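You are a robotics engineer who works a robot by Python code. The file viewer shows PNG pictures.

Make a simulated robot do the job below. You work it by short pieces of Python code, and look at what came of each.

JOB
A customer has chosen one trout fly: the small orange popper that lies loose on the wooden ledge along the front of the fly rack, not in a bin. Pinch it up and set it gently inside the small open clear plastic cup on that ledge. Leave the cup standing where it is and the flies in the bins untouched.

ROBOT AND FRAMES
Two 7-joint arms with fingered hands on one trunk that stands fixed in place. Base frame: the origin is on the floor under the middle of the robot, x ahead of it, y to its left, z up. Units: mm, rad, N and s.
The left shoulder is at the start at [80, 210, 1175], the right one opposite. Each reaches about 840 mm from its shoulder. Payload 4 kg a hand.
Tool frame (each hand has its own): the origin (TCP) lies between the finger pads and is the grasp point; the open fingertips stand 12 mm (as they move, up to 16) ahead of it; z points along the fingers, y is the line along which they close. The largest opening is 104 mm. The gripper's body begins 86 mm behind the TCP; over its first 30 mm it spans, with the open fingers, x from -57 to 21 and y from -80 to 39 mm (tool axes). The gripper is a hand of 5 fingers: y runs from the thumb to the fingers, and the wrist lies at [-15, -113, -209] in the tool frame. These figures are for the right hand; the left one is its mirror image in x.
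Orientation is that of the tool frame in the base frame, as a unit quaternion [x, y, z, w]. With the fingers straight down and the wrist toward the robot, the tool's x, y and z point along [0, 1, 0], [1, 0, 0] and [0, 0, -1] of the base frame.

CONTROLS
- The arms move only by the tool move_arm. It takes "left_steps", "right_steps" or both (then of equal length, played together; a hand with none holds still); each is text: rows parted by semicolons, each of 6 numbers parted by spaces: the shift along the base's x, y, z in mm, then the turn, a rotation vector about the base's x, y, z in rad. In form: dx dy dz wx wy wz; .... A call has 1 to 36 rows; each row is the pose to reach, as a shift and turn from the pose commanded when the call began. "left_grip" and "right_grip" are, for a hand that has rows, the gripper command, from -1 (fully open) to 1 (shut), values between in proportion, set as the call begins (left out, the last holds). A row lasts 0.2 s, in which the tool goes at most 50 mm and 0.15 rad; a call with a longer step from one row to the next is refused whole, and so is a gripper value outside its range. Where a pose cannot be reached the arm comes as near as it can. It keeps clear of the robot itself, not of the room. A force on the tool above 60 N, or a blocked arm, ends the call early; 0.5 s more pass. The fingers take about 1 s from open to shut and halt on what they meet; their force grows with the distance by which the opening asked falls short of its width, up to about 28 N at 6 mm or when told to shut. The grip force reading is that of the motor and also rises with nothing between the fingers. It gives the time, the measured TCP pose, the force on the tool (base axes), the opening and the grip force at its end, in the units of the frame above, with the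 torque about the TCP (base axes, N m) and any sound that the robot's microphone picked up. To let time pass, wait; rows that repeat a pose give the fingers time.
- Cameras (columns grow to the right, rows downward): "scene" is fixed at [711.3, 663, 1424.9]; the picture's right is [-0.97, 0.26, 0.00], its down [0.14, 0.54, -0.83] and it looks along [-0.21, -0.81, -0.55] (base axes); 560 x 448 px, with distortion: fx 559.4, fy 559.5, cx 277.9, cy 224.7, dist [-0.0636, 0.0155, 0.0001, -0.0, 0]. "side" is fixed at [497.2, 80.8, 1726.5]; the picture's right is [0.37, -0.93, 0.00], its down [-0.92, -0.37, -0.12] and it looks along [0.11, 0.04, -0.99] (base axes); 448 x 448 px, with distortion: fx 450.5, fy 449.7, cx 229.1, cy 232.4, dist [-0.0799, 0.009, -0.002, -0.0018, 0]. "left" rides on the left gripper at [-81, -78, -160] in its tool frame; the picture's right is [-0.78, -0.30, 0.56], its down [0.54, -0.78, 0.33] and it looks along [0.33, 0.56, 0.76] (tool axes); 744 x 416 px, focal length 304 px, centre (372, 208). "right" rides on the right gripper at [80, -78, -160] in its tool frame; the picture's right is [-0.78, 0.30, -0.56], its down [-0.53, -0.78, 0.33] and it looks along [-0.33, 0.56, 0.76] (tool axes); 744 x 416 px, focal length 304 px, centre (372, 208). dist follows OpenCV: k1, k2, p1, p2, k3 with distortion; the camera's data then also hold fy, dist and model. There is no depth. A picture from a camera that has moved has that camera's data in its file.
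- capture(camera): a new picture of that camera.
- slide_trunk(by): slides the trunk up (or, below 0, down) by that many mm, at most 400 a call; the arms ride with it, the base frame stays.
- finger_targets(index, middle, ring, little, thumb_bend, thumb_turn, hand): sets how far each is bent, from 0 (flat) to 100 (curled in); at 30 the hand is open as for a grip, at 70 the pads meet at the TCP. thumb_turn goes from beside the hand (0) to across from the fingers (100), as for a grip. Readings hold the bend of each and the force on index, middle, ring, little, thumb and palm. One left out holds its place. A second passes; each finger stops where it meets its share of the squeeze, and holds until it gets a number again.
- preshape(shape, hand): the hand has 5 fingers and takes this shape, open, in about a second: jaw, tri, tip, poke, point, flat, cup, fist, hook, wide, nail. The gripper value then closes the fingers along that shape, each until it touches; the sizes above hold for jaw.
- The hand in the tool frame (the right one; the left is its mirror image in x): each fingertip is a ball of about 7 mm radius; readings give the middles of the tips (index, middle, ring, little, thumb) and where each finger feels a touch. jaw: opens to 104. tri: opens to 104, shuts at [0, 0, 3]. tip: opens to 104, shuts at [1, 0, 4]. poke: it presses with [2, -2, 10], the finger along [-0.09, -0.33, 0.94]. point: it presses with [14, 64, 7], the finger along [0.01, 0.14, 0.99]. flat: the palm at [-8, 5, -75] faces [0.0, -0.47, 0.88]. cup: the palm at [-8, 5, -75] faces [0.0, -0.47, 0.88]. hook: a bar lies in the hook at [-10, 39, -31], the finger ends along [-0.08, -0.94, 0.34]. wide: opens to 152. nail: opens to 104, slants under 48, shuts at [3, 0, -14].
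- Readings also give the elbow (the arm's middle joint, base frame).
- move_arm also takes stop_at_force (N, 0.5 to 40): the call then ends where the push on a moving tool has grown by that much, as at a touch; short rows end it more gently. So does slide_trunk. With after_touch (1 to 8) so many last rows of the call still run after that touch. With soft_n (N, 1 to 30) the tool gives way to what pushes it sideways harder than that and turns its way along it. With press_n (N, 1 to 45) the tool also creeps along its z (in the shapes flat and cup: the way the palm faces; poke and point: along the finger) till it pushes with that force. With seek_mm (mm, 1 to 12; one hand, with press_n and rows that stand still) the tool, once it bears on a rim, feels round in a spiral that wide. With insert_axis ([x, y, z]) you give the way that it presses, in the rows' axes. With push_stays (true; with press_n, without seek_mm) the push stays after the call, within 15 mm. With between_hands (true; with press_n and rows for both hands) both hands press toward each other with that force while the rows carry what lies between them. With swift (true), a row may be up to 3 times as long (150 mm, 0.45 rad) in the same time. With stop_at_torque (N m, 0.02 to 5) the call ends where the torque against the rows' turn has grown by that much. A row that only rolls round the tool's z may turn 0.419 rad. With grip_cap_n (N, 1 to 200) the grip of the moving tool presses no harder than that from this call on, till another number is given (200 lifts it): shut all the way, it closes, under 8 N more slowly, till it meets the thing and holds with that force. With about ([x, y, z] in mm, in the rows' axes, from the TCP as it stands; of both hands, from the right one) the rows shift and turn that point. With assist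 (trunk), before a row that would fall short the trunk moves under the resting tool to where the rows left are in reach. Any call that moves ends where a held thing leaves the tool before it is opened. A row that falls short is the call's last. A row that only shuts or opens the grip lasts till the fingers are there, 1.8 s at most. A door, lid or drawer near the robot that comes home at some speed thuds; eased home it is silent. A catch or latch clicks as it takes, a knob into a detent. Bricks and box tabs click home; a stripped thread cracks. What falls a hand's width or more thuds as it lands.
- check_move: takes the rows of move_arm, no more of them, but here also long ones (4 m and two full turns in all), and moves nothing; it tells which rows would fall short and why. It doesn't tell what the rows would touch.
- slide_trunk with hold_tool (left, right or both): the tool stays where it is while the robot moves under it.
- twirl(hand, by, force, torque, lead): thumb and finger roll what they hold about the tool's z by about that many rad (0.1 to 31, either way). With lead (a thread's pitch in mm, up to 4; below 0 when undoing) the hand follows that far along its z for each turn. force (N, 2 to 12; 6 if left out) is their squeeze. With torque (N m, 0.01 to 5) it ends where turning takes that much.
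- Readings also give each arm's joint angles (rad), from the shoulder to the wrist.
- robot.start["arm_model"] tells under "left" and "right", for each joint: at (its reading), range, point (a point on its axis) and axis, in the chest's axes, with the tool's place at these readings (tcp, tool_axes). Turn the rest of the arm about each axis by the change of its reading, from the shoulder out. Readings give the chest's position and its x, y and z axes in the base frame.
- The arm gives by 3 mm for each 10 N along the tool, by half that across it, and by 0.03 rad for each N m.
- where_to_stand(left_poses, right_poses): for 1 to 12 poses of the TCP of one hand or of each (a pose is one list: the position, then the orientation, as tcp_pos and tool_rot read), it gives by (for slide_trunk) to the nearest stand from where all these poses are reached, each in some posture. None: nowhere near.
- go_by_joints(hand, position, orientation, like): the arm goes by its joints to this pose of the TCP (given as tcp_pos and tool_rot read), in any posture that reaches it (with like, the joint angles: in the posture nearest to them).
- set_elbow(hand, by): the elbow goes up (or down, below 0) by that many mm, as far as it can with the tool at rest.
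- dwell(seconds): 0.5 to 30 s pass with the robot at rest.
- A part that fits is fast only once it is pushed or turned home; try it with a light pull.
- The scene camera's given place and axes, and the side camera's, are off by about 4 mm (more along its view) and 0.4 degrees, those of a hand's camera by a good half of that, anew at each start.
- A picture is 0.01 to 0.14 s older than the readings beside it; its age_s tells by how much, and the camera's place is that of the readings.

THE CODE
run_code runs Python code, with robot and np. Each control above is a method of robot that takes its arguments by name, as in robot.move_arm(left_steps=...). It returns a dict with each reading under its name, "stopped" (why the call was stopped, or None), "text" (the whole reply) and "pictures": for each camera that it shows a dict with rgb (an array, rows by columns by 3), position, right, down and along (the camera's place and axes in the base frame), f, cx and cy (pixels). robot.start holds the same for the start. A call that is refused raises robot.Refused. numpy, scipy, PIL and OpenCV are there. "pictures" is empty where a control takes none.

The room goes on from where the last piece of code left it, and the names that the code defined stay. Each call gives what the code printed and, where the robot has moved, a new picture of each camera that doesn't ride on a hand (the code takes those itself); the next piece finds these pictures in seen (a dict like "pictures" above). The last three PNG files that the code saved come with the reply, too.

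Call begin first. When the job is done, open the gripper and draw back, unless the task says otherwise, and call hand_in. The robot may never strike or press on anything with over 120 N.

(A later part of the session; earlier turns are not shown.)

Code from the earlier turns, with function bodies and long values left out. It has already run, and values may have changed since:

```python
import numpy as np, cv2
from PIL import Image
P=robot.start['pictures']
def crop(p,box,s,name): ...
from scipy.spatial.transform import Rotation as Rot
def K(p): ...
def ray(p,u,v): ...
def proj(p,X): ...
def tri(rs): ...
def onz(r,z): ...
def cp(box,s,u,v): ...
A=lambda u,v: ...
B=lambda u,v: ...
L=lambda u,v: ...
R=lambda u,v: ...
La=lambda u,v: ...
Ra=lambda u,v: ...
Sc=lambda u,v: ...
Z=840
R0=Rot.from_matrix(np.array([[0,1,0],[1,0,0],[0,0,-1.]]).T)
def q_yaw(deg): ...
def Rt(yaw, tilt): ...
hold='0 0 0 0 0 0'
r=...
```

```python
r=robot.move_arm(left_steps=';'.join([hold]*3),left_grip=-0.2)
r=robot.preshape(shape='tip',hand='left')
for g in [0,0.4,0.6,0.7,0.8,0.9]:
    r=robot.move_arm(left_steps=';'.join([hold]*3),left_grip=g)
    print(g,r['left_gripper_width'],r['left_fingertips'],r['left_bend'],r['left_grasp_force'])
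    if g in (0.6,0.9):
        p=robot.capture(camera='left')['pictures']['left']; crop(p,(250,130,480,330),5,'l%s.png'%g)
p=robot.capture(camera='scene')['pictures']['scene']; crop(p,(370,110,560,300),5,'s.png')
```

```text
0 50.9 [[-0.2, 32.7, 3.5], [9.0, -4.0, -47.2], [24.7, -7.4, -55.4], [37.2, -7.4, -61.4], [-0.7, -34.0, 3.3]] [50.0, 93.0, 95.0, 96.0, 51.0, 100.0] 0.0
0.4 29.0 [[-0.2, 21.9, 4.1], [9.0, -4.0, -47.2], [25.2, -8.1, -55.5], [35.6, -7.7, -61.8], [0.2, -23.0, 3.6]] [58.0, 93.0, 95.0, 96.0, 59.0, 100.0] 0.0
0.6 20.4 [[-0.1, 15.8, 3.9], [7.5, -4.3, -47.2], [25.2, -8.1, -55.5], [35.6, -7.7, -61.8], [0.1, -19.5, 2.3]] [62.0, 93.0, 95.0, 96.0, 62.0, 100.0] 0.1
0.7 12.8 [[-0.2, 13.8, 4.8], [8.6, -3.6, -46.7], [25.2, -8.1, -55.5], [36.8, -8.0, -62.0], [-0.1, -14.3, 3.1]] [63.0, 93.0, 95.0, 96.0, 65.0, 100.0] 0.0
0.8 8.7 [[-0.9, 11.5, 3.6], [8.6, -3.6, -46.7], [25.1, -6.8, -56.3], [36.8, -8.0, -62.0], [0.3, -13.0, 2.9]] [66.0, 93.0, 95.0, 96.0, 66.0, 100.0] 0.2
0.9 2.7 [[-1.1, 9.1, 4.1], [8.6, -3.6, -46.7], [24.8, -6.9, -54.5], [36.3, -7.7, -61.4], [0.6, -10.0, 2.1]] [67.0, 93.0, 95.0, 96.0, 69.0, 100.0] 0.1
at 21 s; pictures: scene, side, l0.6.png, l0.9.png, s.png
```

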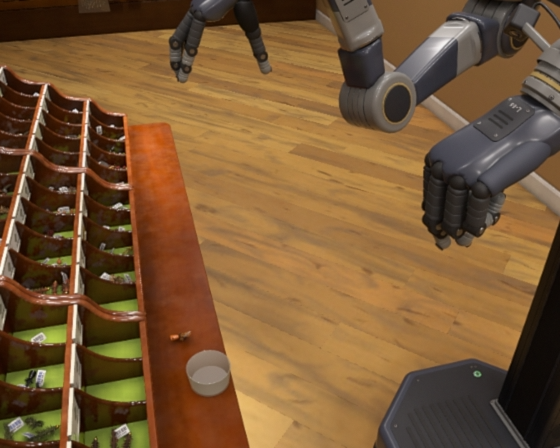

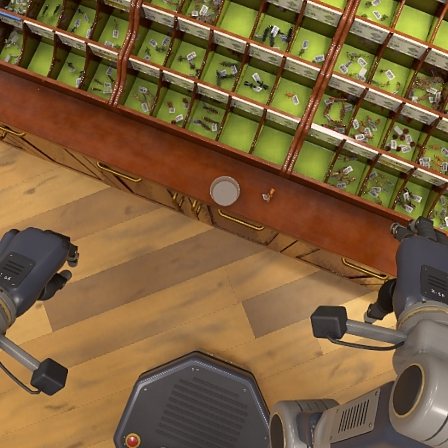

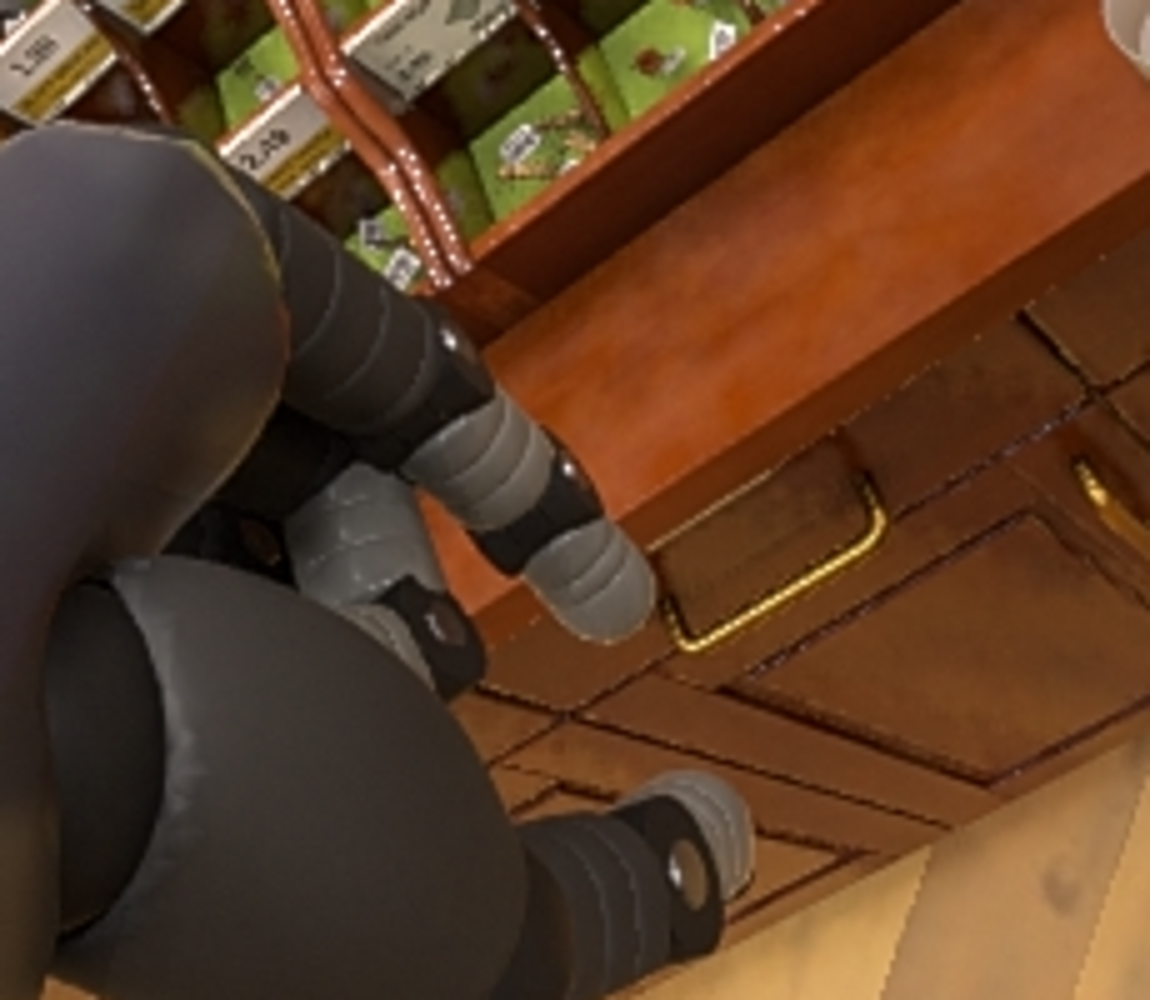

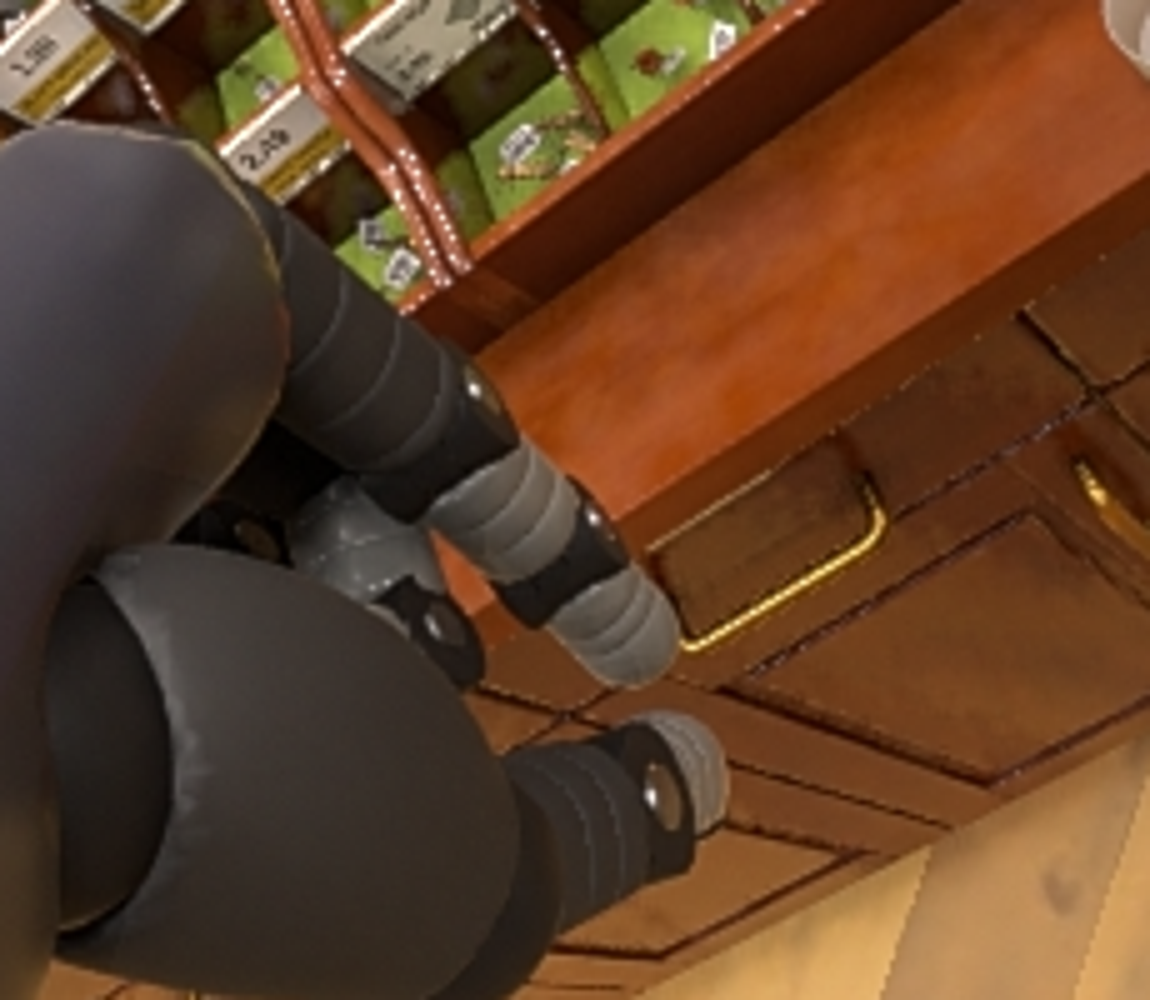

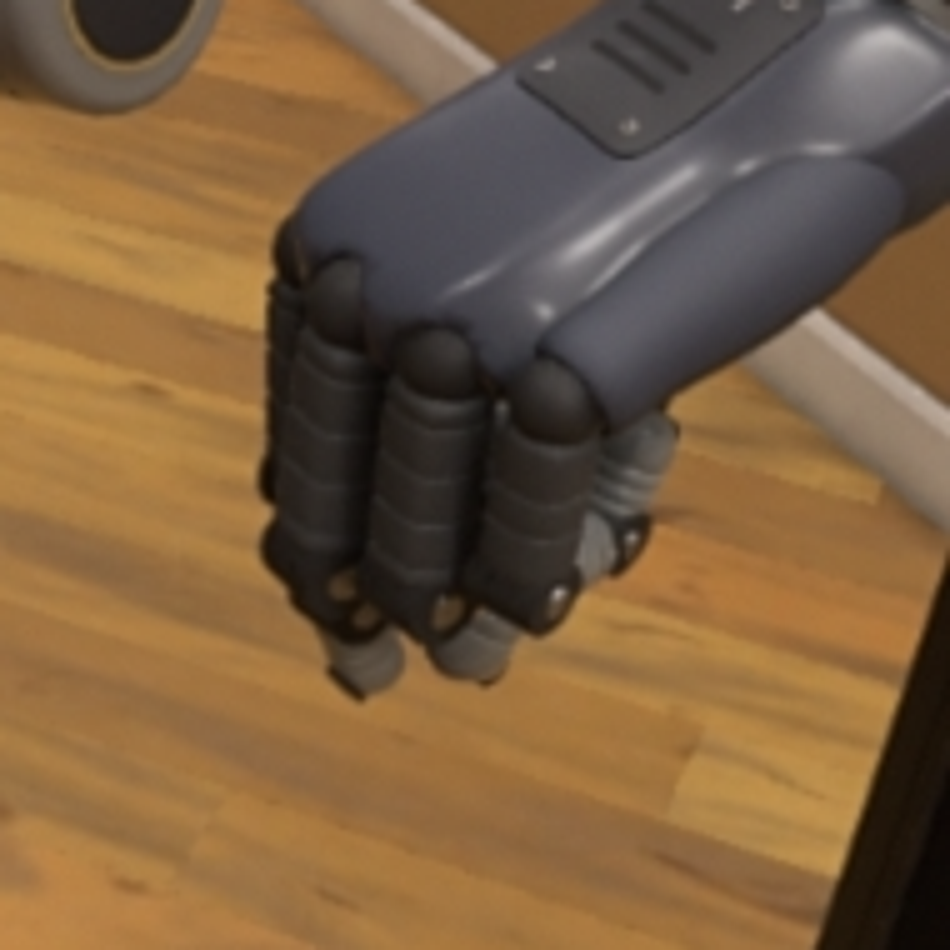

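```python
st={}
def upd(r):
    st.update({k:v for k,v in r.items() if k not in('pictures',)}); return r
def pose(h='left'): return np.array(st[h+'_tcp_pos'],float),Rot.from_quat(st[h+'_tool_rot'])
def rows_to(pos,rot=None,h='left',mm=30,rad=0.1,extra=1):
    p0,r0=pose(h); d=np.array(pos,float)-p0
    w=np.zeros(3) if rot is None else (rot*r0.inv()).as_rotvec()
    n=int(max(1,np.ceil(np.linalg.norm(d)/mm),np.ceil(np.linalg.norm(w)/rad)))
    rows=[np.r_[d,w]*(i+1)/n for i in range(n)]; rows+=[rows[-1]]*extra
    return ';'.join(' '.join('%.4f'%x for x in r) for r in rows)
def show(h='left'):
    print({k[len(h)+1:]:st[k] for k in st if k.startswith(h+'_')},'stopped',st.get('stopped'),'chest',st.get('chest position'))
def goto(pos,rot=None,h='left',mm=30,rad=0.1,extra=1,**kw):
    r=upd(robot.move_arm(**{h+'_steps':rows_to(pos,rot,h,mm,rad,extra)},**kw)); return r
def shift(d,h='left',mm=5,extra=1,**kw):
    return goto(pose(h)[0]+np.array(d,float),None,h,mm,extra=extra,**kw)
def cap(c): return robot.capture(camera=c)['pictures'][c]
upd(robot.move_arm(left_steps=';'.join([hold]*3),left_grip=0.45))
upd(robot.slide_trunk(by=-100)); show()
RG=Rt(-90,25); print(RG.as_matrix().round(2))
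print(robot.check_move(left_steps=rows_to([660,85,950],RG))['text'])
```

```text
{'tcp_pos': [438.8, 289.9, 1022.5], 'tool_rot': [0.707, 0.707, -0.001, 0.0], 'force': [0.4, -0.9, -0.3], 'mean force': [0.21, 0.04, -0.11], 'torque': [0.02, 0.0, -0.03], 'gripper_width': 25.9, 'grasp_force': 0.0, 'shape': 'tip', 'bend': [58.0, 93.0, 95.0, 96.0, 60.0, 100.0], 'finger forces': [0.0, 0.1, 0.0, 0.1, 0.0, 0.2], 'fingertips': [[-0.1, 20.0, 3.4], [8.6, -3.6, -46.7], [24.8, -6.9, -54.5], [36.3, -7.7, -61.4], [0.2, -22.9, 2.9]], 'joint angles': [0.988, 1.337, -0.646, 1.953, 1.143, -2.012, 0.543], 'elbow': [229.0, 456.9, 991.0]} stopped None chest [3.1, 1.6, 1077.3]
[[ 0.91  0.    0.42]
 [ 0.   -1.    0.  ]
 [ 0.42 -0.   -0.91]]
every row is in reach
left fingertips at the last pose, as now bent (base frame): [[662.0, 64.0, 946.0], [649.0, 89.0, 996.0], [660.0, 92.0, 1010.0], [667.0, 93.0, 1021.0], [662.0, 108.0, 947.0]]
at 24 s; pictures: scene, side
```

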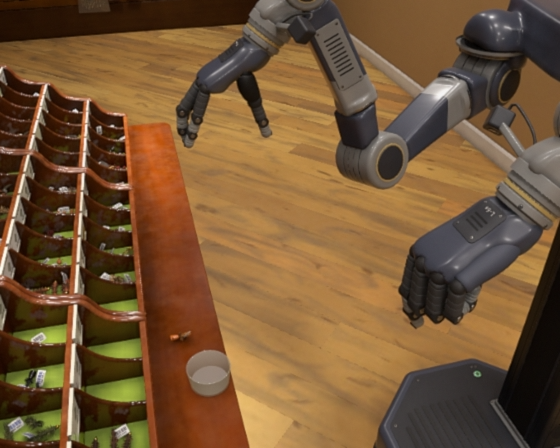

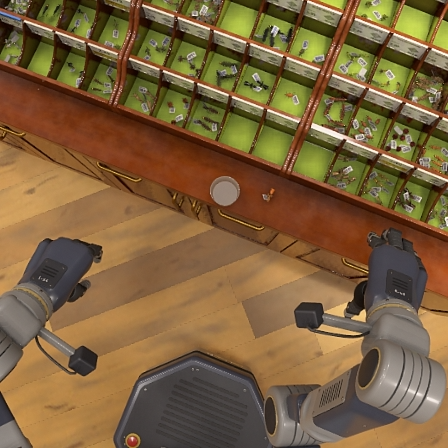

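```python
shift([-20,-50,0],h='right',mm=25)
goto([655,85,950],RG); show()
pl=cap('left'); pr=cap('right')
Image.fromarray(pl['rgb']).resize((1488,832),Image.BICUBIC).save('left.png')
Image.fromarray(pr['rgb']).resize((1488,832),Image.BICUBIC).save('right.png')
```

```text
{'tcp_pos': [655.2, 86.5, 948.3], 'tool_rot': [0.976, -0.001, 0.216, 0.003], 'force': [-0.2, 0.2, 0.4], 'mean force': [0.21, 0.04, -0.11], 'torque': [0.0, 0.0, -0.01], 'gripper_width': 25.9, 'grasp_force': 0.0, 'shape': 'tip', 'bend': [58.0, 93.0, 95.0, 96.0, 60.0, 100.0], 'finger forces': [0.0, 0.0, 0.0, 0.1, 0.0, 0.0], 'fingertips': [[-0.1, 20.0, 3.4], [8.6, -3.6, -46.7], [24.8, -6.9, -54.5], [36.3, -7.7, -61.4], [0.2, -22.9, 2.9]], 'joint angles': [0.387, 1.393, -0.929, 1.031, 1.457, -1.346, -1.21], 'elbow': [343.5, 336.3, 1012.3]} stopped None chest [2.5, 0.8, 1076.6]
at 30 s; pictures: scene, side, left.png, right.png
```

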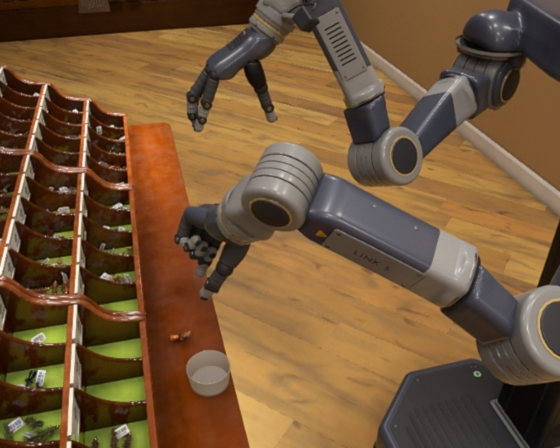

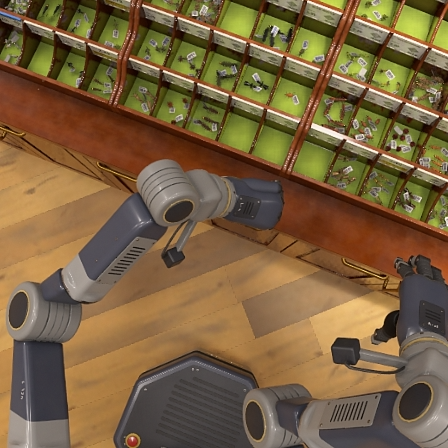

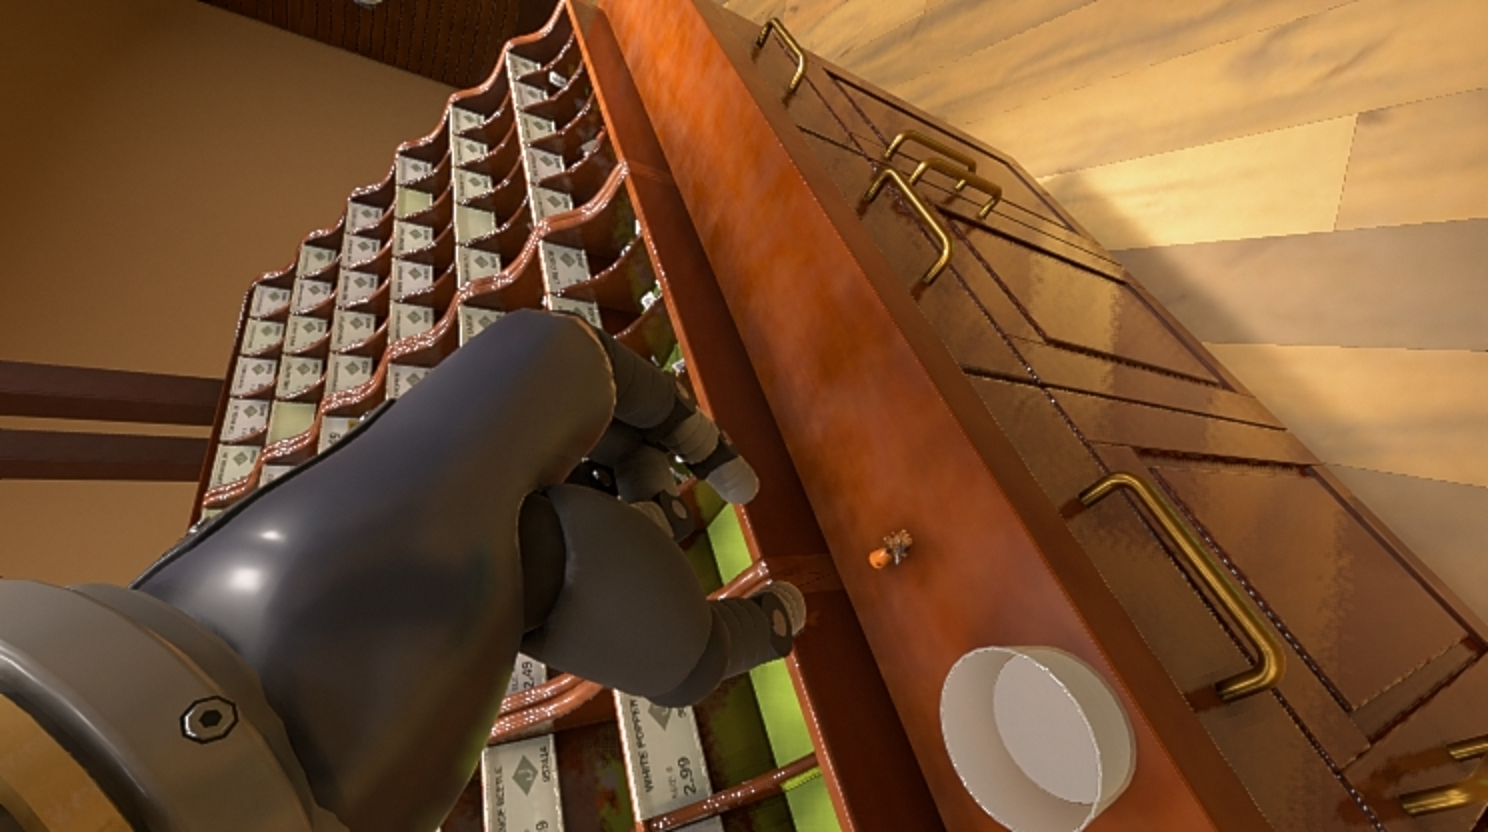

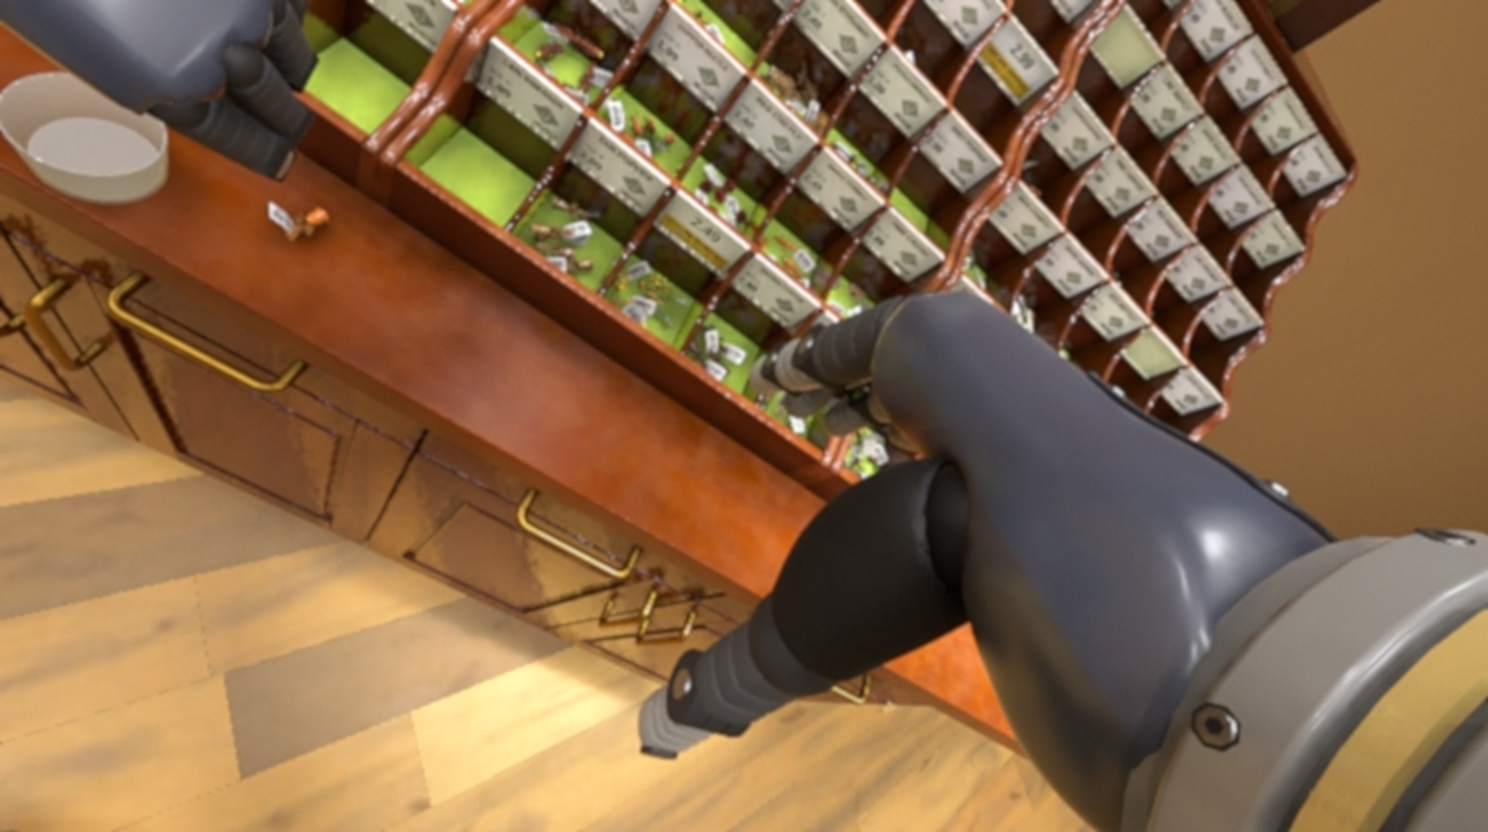

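```python
views=[pl]; poses=[pose()]
for pos in [[655,10,915],[680,75,900]]:
    goto(pos,RG,mm=20,extra=2); views.append(cap('left')); poses.append(pose()); print(pose()[0],st['left_force'])
F=np.array([704,72,846.])
def zoom(p,X,half=30,s=12,marks=()):
    u,v=proj(p,X)[0]; box=(int(u)-half,int(v)-half,int(u)+half,int(v)+half)
    im=Image.fromarray(p['rgb']).crop(box).resize((2*half*s,2*half*s),Image.BICUBIC)
    a=np.array(im)
    for M in marks:
        m=proj(p,M)[0]; c=((m[0]-box[0]+.5)*s-.5,(m[1]-box[1]+.5)*s-.5)
        cv2.circle(a,(int(round(c[0])),int(round(c[1]))),3,(0,255,255),-1)
    return a,box
zs=[zoom(p,F,25,12) for p in views]
Image.fromarray(np.hstack([z[0] for z in zs])).save('z.png'); print([z[1] for z in zs])
Image.fromarray(views[-1]['rgb']).resize((1488,832),Image.BICUBIC).save('left.png')
```

```text
[655.    7.5 915.8] [0.4, 0.0, -0.3]
[679.4  75.3 901.3] [0.0, -0.3, 0.4]
[(413, 251, 463, 301), (425, 346, 475, 396), (392, 248, 442, 298)]
at 34 s; pictures: scene, side, z.png, left.png
```

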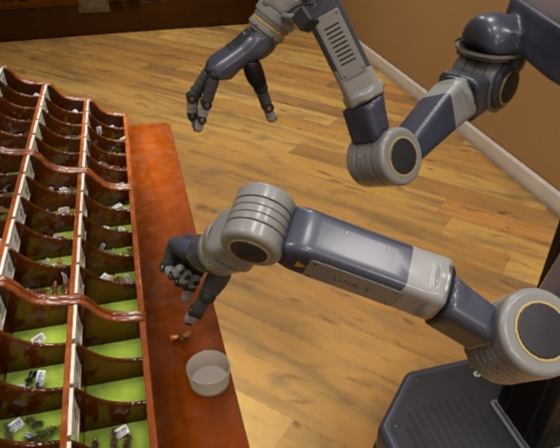

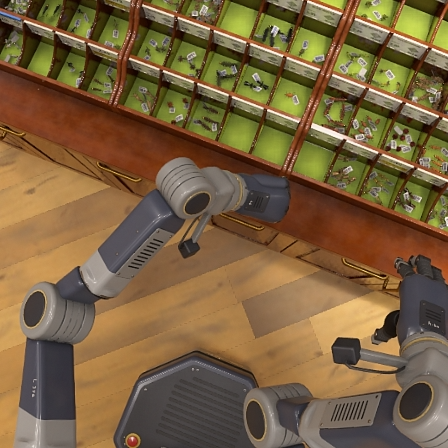

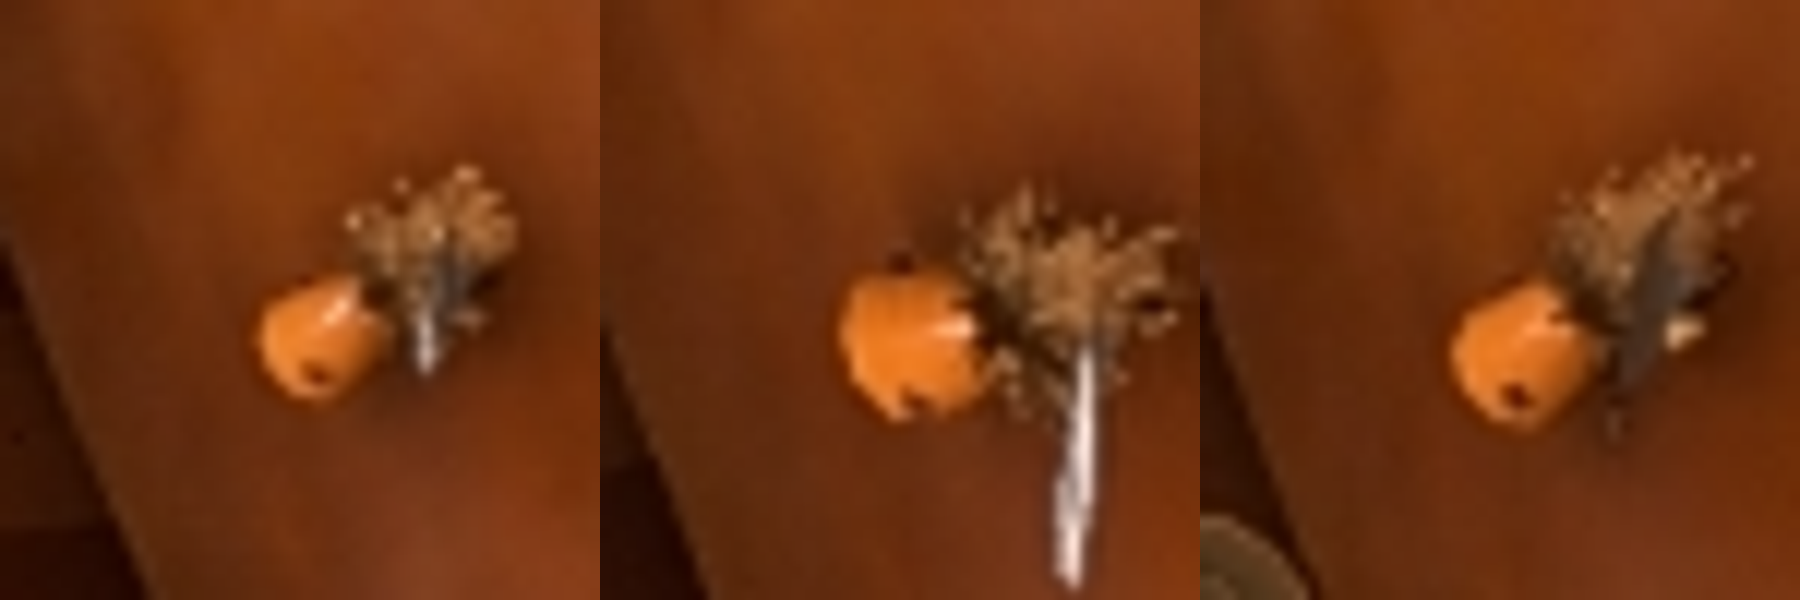

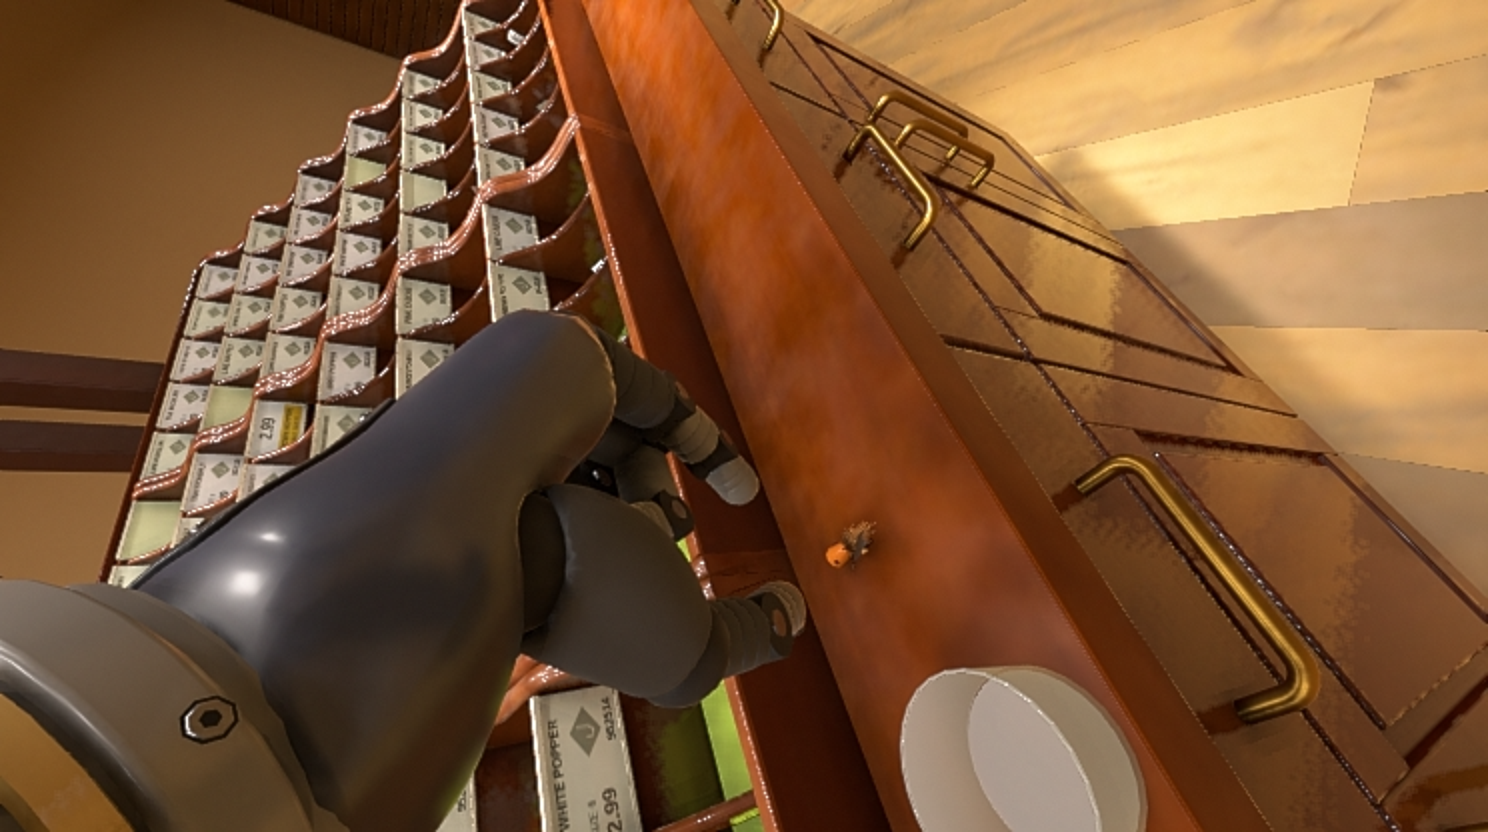

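```python
def Zr(i,u,v): return ray(views[i],*cp(zs[i][1],12,u-600*i,v))
print('body',tri([Zr(0,322,337),Zr(1,914,343),Zr(2,1523,355)]))
print('body+start',tri([Zr(0,322,337),Zr(1,914,343),Zr(2,1523,355),La(572,352)]))
print('eye',tri([Zr(0,319,374),Zr(1,915,402),Zr(2,1517,396)]))
print('eye+',tri([Zr(0,319,374),Zr(1,915,402),Zr(2,1517,396),La(556,355)]))
print('tag tip',tri([Zr(0,428,375),Zr(1,1072,585),Zr(2,1612,430)]))
print('hook',tri([Zr(0,470,315),Zr(1,1160,318),Zr(2,1685,333)]))
print('tail',tri([Zr(0,470,205),Zr(1,1085,255),Zr(2,1680,185)]))
def tips(h='left'):
    p,r=pose(h); return p+r.apply(np.array(st[h+'_fingertips']))
T=tips(); print(T)
a,box=zoom(views[-1],pose()[0],60,8,marks=[T[0],T[4]])
for t in (T[0],T[4]):
    m=proj(views[-1],t)[0]; d=(t-views[-1]['position'])@views[-1]['along']
    cv2.circle(a,(int((m[0]-box[0]+.5)*8),int((m[1]-box[1]+.5)*8)),int(7*304.5/d*8),(0,255,0),1)
Image.fromarray(a).save('z.png')
ps=cap('scene')
a,box=zoom(ps,pose()[0]+[0,0,0],60,8,marks=[T[0],T[4],T[1],T[2],T[3]]); Image.fromarray(a).save('s.png')
```

```text
body (array([705.77937354,  73.55582325, 844.67997704]), [0.61, 0.52, 0.66])
body+start (array([704.6258632 ,  73.60957782, 845.59665204]), [0.15, 0.65, 1.03, 0.99])
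eye (array([705.79841018,  76.50419711, 846.62776354]), [0.5, 0.41, 0.56])
eye+ (array([704.69940101,  76.51847558, 847.51588648]), [0.08, 0.51, 0.94, 0.98])
tag tip (array([684.22838022,  87.99488784, 861.21709981]), [1.31, 0.51, 1.27])
hook (array([696.57883592,  76.76199592, 837.0012408 ]), [0.92, 2.05, 1.49])
tail (array([684.28081284,  73.69677681, 848.50971132]), [0.73, 1.52, 0.82])
[[680.79169604  55.30803976 898.14489179]
 [667.48308024  78.80164946 947.27320387]
 [678.87112628  82.10766967 961.18552351]
 [686.3838068   82.90869766 972.29488828]
 [680.75035177  98.20713146 898.79004417]]
at 34 s; pictures: z.png, s.png
```

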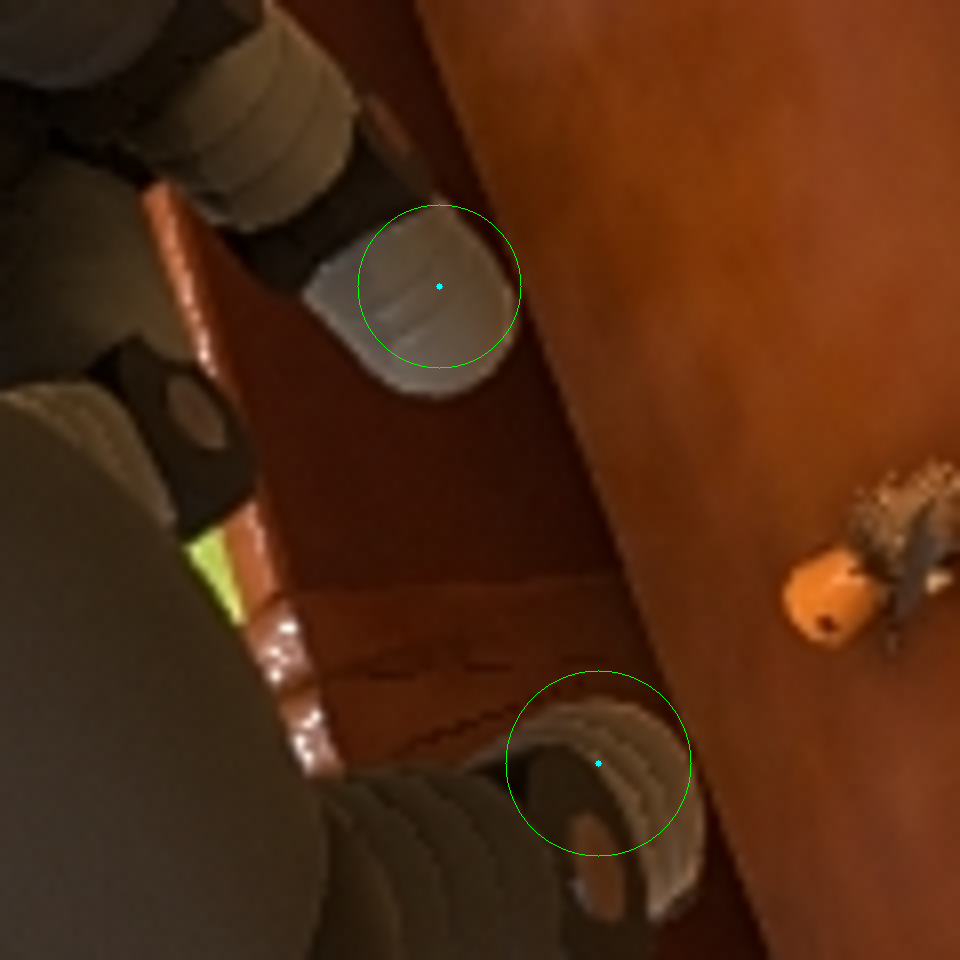

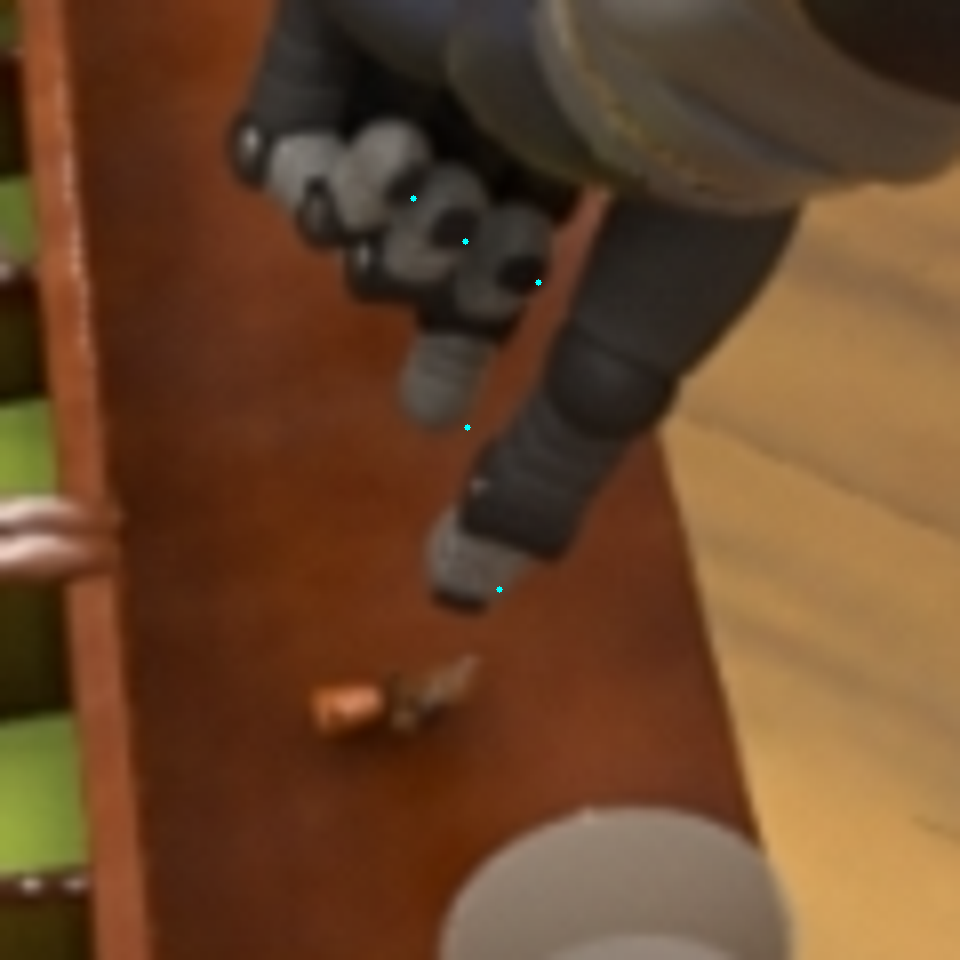

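```python
def corr(p,off):
    q=dict(p); q['cx']=p['cx']+off[0]; q['cy']=p['cy']+off[1]; return q
OL=(1.0,3.7); OS=(-4.0,-3.7)
vc=[corr(v,OL) for v in views]; P0l=corr(P['left'],OL); P0s=corr(P['scene'],OS)
def Zc(i,u,v): return ray(vc[i],*cp(zs[i][1],12,u-600*i,v))
Lc=lambda u,v: ray(P0l,*cp((460,40),8,u,v))
Ac=lambda u,v: ray(P0s,*cp((150,305),9,u,v))
print('body',tri([Zc(0,322,337),Zc(1,914,343),Zc(2,1523,355)]))
print('body+',tri([Zc(0,322,337),Zc(1,914,343),Zc(2,1523,355),Lc(572,352),Ac(220,292)]))
print('body L+scene',tri([Zc(2,1523,355),Ac(220,292)]))
# cup in the left views
C=np.array([666,157,860.])
cz=[zoom(p,C,75,6) for p in (views[0],views[2])]
Image.fromarray(np.hstack([z[0] for z in cz])).save('z.png'); print([z[1] for z in cz])
```

```text
body (array([703.2688859 ,  71.2705738 , 846.60189463]), [0.88, 0.5, 0.91])
body+ (array([705.03359939,  71.31498636, 845.95823236]), [1.82, 0.32, 1.06, 4.49, 2.48])
body L+scene (array([703.81739142,  72.21206878, 844.99243607]), [0.73, 0.73])
[(435, 288, 585, 438), (422, 308, 572, 458)]
at 34 s; pictures: z.png
```

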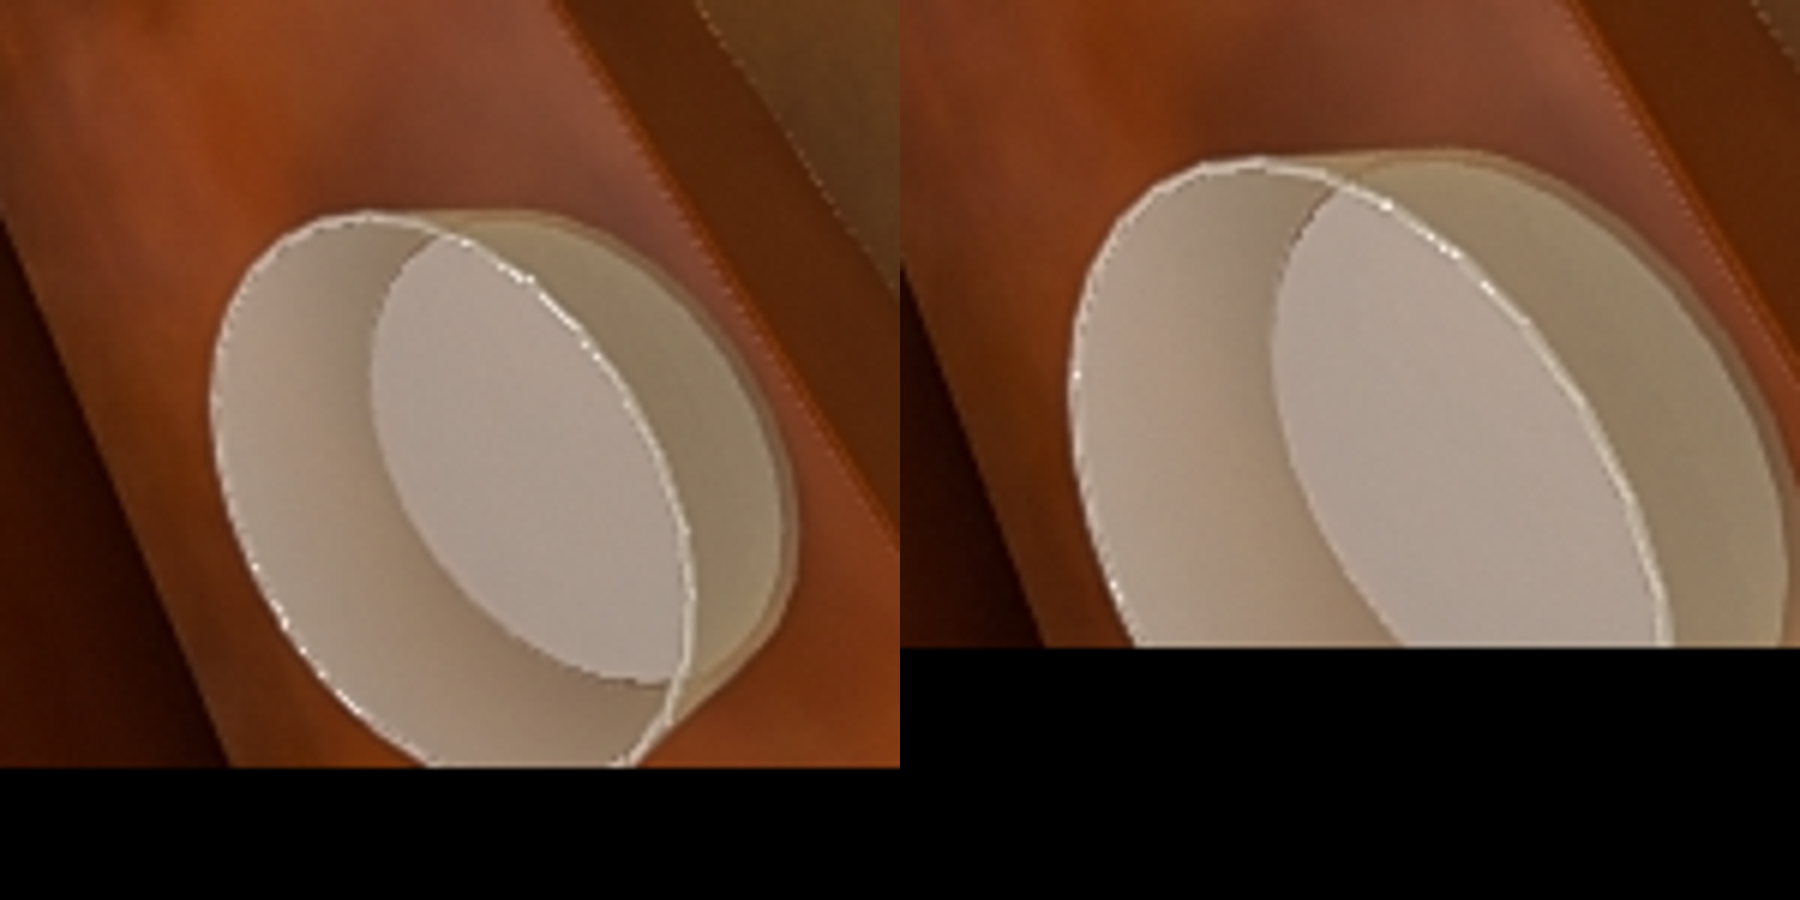

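```python
from scipy.optimize import least_squares
def corrT(p,off,depth):
    q=dict(p); q['position']=np.array(p['position'])-(off[0]*np.array(p['right'])+off[1]*np.array(p['down']))*depth/p['f']; return q
CL=lambda p: corrT(p,OL,197)
CS=lambda p: corr(p,OS)
vc=[CL(v) for v in views]; P0l=CL(P['left'])
print('body',tri([Zc(0,322,337),Zc(1,914,343),Zc(2,1523,355)]))
print('body+',tri([Zc(0,322,337),Zc(1,914,343),Zc(2,1523,355),Lc(572,352),Ac(220,292)]))
c0=lambda u,v: ray(vc[0],*cp(cz[0][1],6,u,v)); c2=lambda u,v: ray(vc[2],*cp(cz[1][1],6,u-900,v))
rim=[c0(*x) for x in [(365,215),(465,242),(530,280),(590,350),(688,530),(690,600),(668,720),(355,710),(285,625),(255,567),(213,400),(240,290)]]
rim+=[c2(*x) for x in [(1255,162),(1388,206),(1487,288),(1630,500),(1118,597),(1076,375),(1120,225)]]
rim+=[Lc(*x) for x in [(180,597),(97,720),(150,815),(283,812),(362,757),(408,670),(290,563)]]
rim+=[Ac(*x) for x in [(492,412),(328,570),(366,653),(437,697),(537,706),(718,550),(660,440)]]
flo=[c0(*x) for x in [(435,238),(372,380),(410,520),(520,640),(650,683)]]+[c2(*x) for x in [(1338,190),(1272,340),(1310,510),(1400,640)]]
flo+=[Lc(*x) for x in [(155,790),(210,690),(310,655),(390,680)]]+[Ac(*x) for x in [(385,640),(450,570),(545,547),(650,570),(695,610)]]
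def fitc(rs,x0):
    f=lambda x:[np.linalg.norm(onz(r,x[2])[:2]-x[:2])-x[3] for r in rs]
    s=least_squares(f,x0); return s.x.round(1),np.round(s.fun,1)
print(fitc(rim,[666,157,868,29])); print(fitc(flo,[666,157,842,25]))
```

```text
body (array([704.58361606,  71.5070661 , 845.39870933]), [0.6, 0.51, 0.65])
body+ (array([704.53532357,  71.94893661, 845.65294797]), [0.98, 0.61, 0.46, 1.8, 1.65])
(array([667.2, 157.6, 865.8,  28.6]), array([ 0.9,  0.6,  1. ,  0.2,  1. ,  0.2,  0.3, -0.4, -0.5, -0.7,  0.1,
        0.4, -0.2, -0. , -0. ,  0.8, -0.4, -0.9, -0.5,  1.9,  1. , -0.2,
       -1.5, -1.9, -0.6,  1.1, -0.3, -0.4, -0.6, -0.1,  0.1, -0.3, -0.1]))
(array([666.9, 157.7, 839.5,  25. ]), array([ 0.6, -0.3, -0.2, -0.7, -0.7, -0.6, -0.6, -0.2, -0.2,  0.7,  2.1,
        1.1,  0.1, -0.9, -0.1, -0.5,  0. ,  0.6]))
at 34 s; pictures: none, as the robot has not moved
```

```python
goto([690,0,885],RG,mm=20,extra=1)
goto([690,0,858],RG,mm=8,extra=2,stop_at_force=4); show()
r=shift([0,0,-16],mm=1,stop_at_force=1.5); print(r['text']); print(tips())
ps=cap('scene'); a,box=zoom(CS(ps),pose()[0],60,8,marks=list(tips())); Image.fromarray(a).save('s.png')
pl=cap('left'); a,box=zoom(CL(pl),pose()[0],60,8,marks=list(tips()[[0,4]])); Image.fromarray(a).save('z.png')
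```

```text
{'tcp_pos': [689.8, -1.6, 858.1], 'tool_rot': [0.976, -0.001, 0.216, 0.003], 'force': [0.1, -0.2, 0.8], 'mean force': [0.23, -0.07, 0.04], 'torque': [0.01, -0.02, 0.0], 'gripper_width': 25.9, 'grasp_force': 0.1, 'shape': 'tip', 'bend': [58.0, 93.0, 95.0, 96.0, 60.0, 100.0], 'finger forces': [0.0, 0.0, 0.0, 0.0, 0.1, 0.0], 'fingertips': [[-0.1, 20.0, 3.4], [8.6, -3.6, -46.7], [24.8, -6.9, -54.5], [36.3, -7.7, -61.4], [0.2, -22.9, 2.9]], 'joint angles': [0.143, 1.321, -0.998, 0.777, 1.401, -1.119, -1.278], 'elbow': [362.2, 266.6, 987.9]} stopped None chest [4.0, 0.7, 1071.7]
clock: 40.2
left_tcp_pos: [690.0, -0.0, 848.5]
left_tool_rot: [0.976, -0.001, 0.216, 0.002]
left_force: [-0.7, 0.2, -0.3]
left_torque: [0.0, -0.02, -0.01]
left_gripper_width: 25.7
left_grasp_force: 0.1
left_shape: tip
left_bend: [58.0, 93.0, 95.0, 96.0, 60.0, 100.0]
left_finger forces: [0.0, 0.0, 0.0, 0.0, 0.1, 0.0]
left_fingertips: [[-0.1, 20.0, 3.4], [8.6, -3.6, -46.7], [24.8, -6.9, -54.5], [36.3, -7.7, -61.4], [-0.3, -21.6, 3.8]]
left_joint angles: [0.145, 1.302, -0.997, 0.775, 1.395, -1.107, -1.292]
left_elbow: [359.6, 269.5, 980.9]
right_tcp_pos: [565.1, -148.0, 1065.8]
right_tool_rot: [0.707, 0.707, -0.001, 0.001]
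right_force: [-0.5, -0.2, 0.1]
right_torque: [0.0, -0.01, 0.04]
right_gripper_width: 103.7
right_grasp_force: 0.0
right_shape: jaw
right_bend: [30.0, 30.0, 30.0, 30.0, 30.0, 97.0]
right_finger forces: [0.0, 0.0, 0.0, 0.0, 0.1, 0.0]
right_fingertips: [[6.3, 58.0, 2.3], [-11.7, 59.0, 3.5], [-28.5, 59.3, -0.2], [-43.2, 57.2, -19.2], [-0.1, -59.2, 2.8]]
right_joint angles: [-0.475, 1.435, 0.466, 1.447, -0.684, -2.019, -0.325]
right_elbow: [340.0, -66.9, 1013.8]
left joints allow a turn about the tool's z of: [0.524, -2.967]
trunk travel left (down, up): [-447.0, 393.0]
chest position: [4.0, 0.7, 1071.7]
chest axes: [[1.0, 0.0, -0.0035], [0.0, 1.0, -0.0003], [0.0035, 0.0003, 1.0]]
stopped in row 13 (left hand): the force on the tool changed by as much as was asked; the commanded pose now lies on the row's line, as far along as the tool got
[[691.28760534 -20.01444462 845.4448275 ]
 [678.1019696    3.79324585 894.45495793]
 [689.50721881   7.10942039 908.35075863]
 [697.02408828   7.92683207 919.4560957 ]
 [691.39229742  21.5836211  844.85324693]]
at 40 s; pictures: scene, side, s.png, z.png
```

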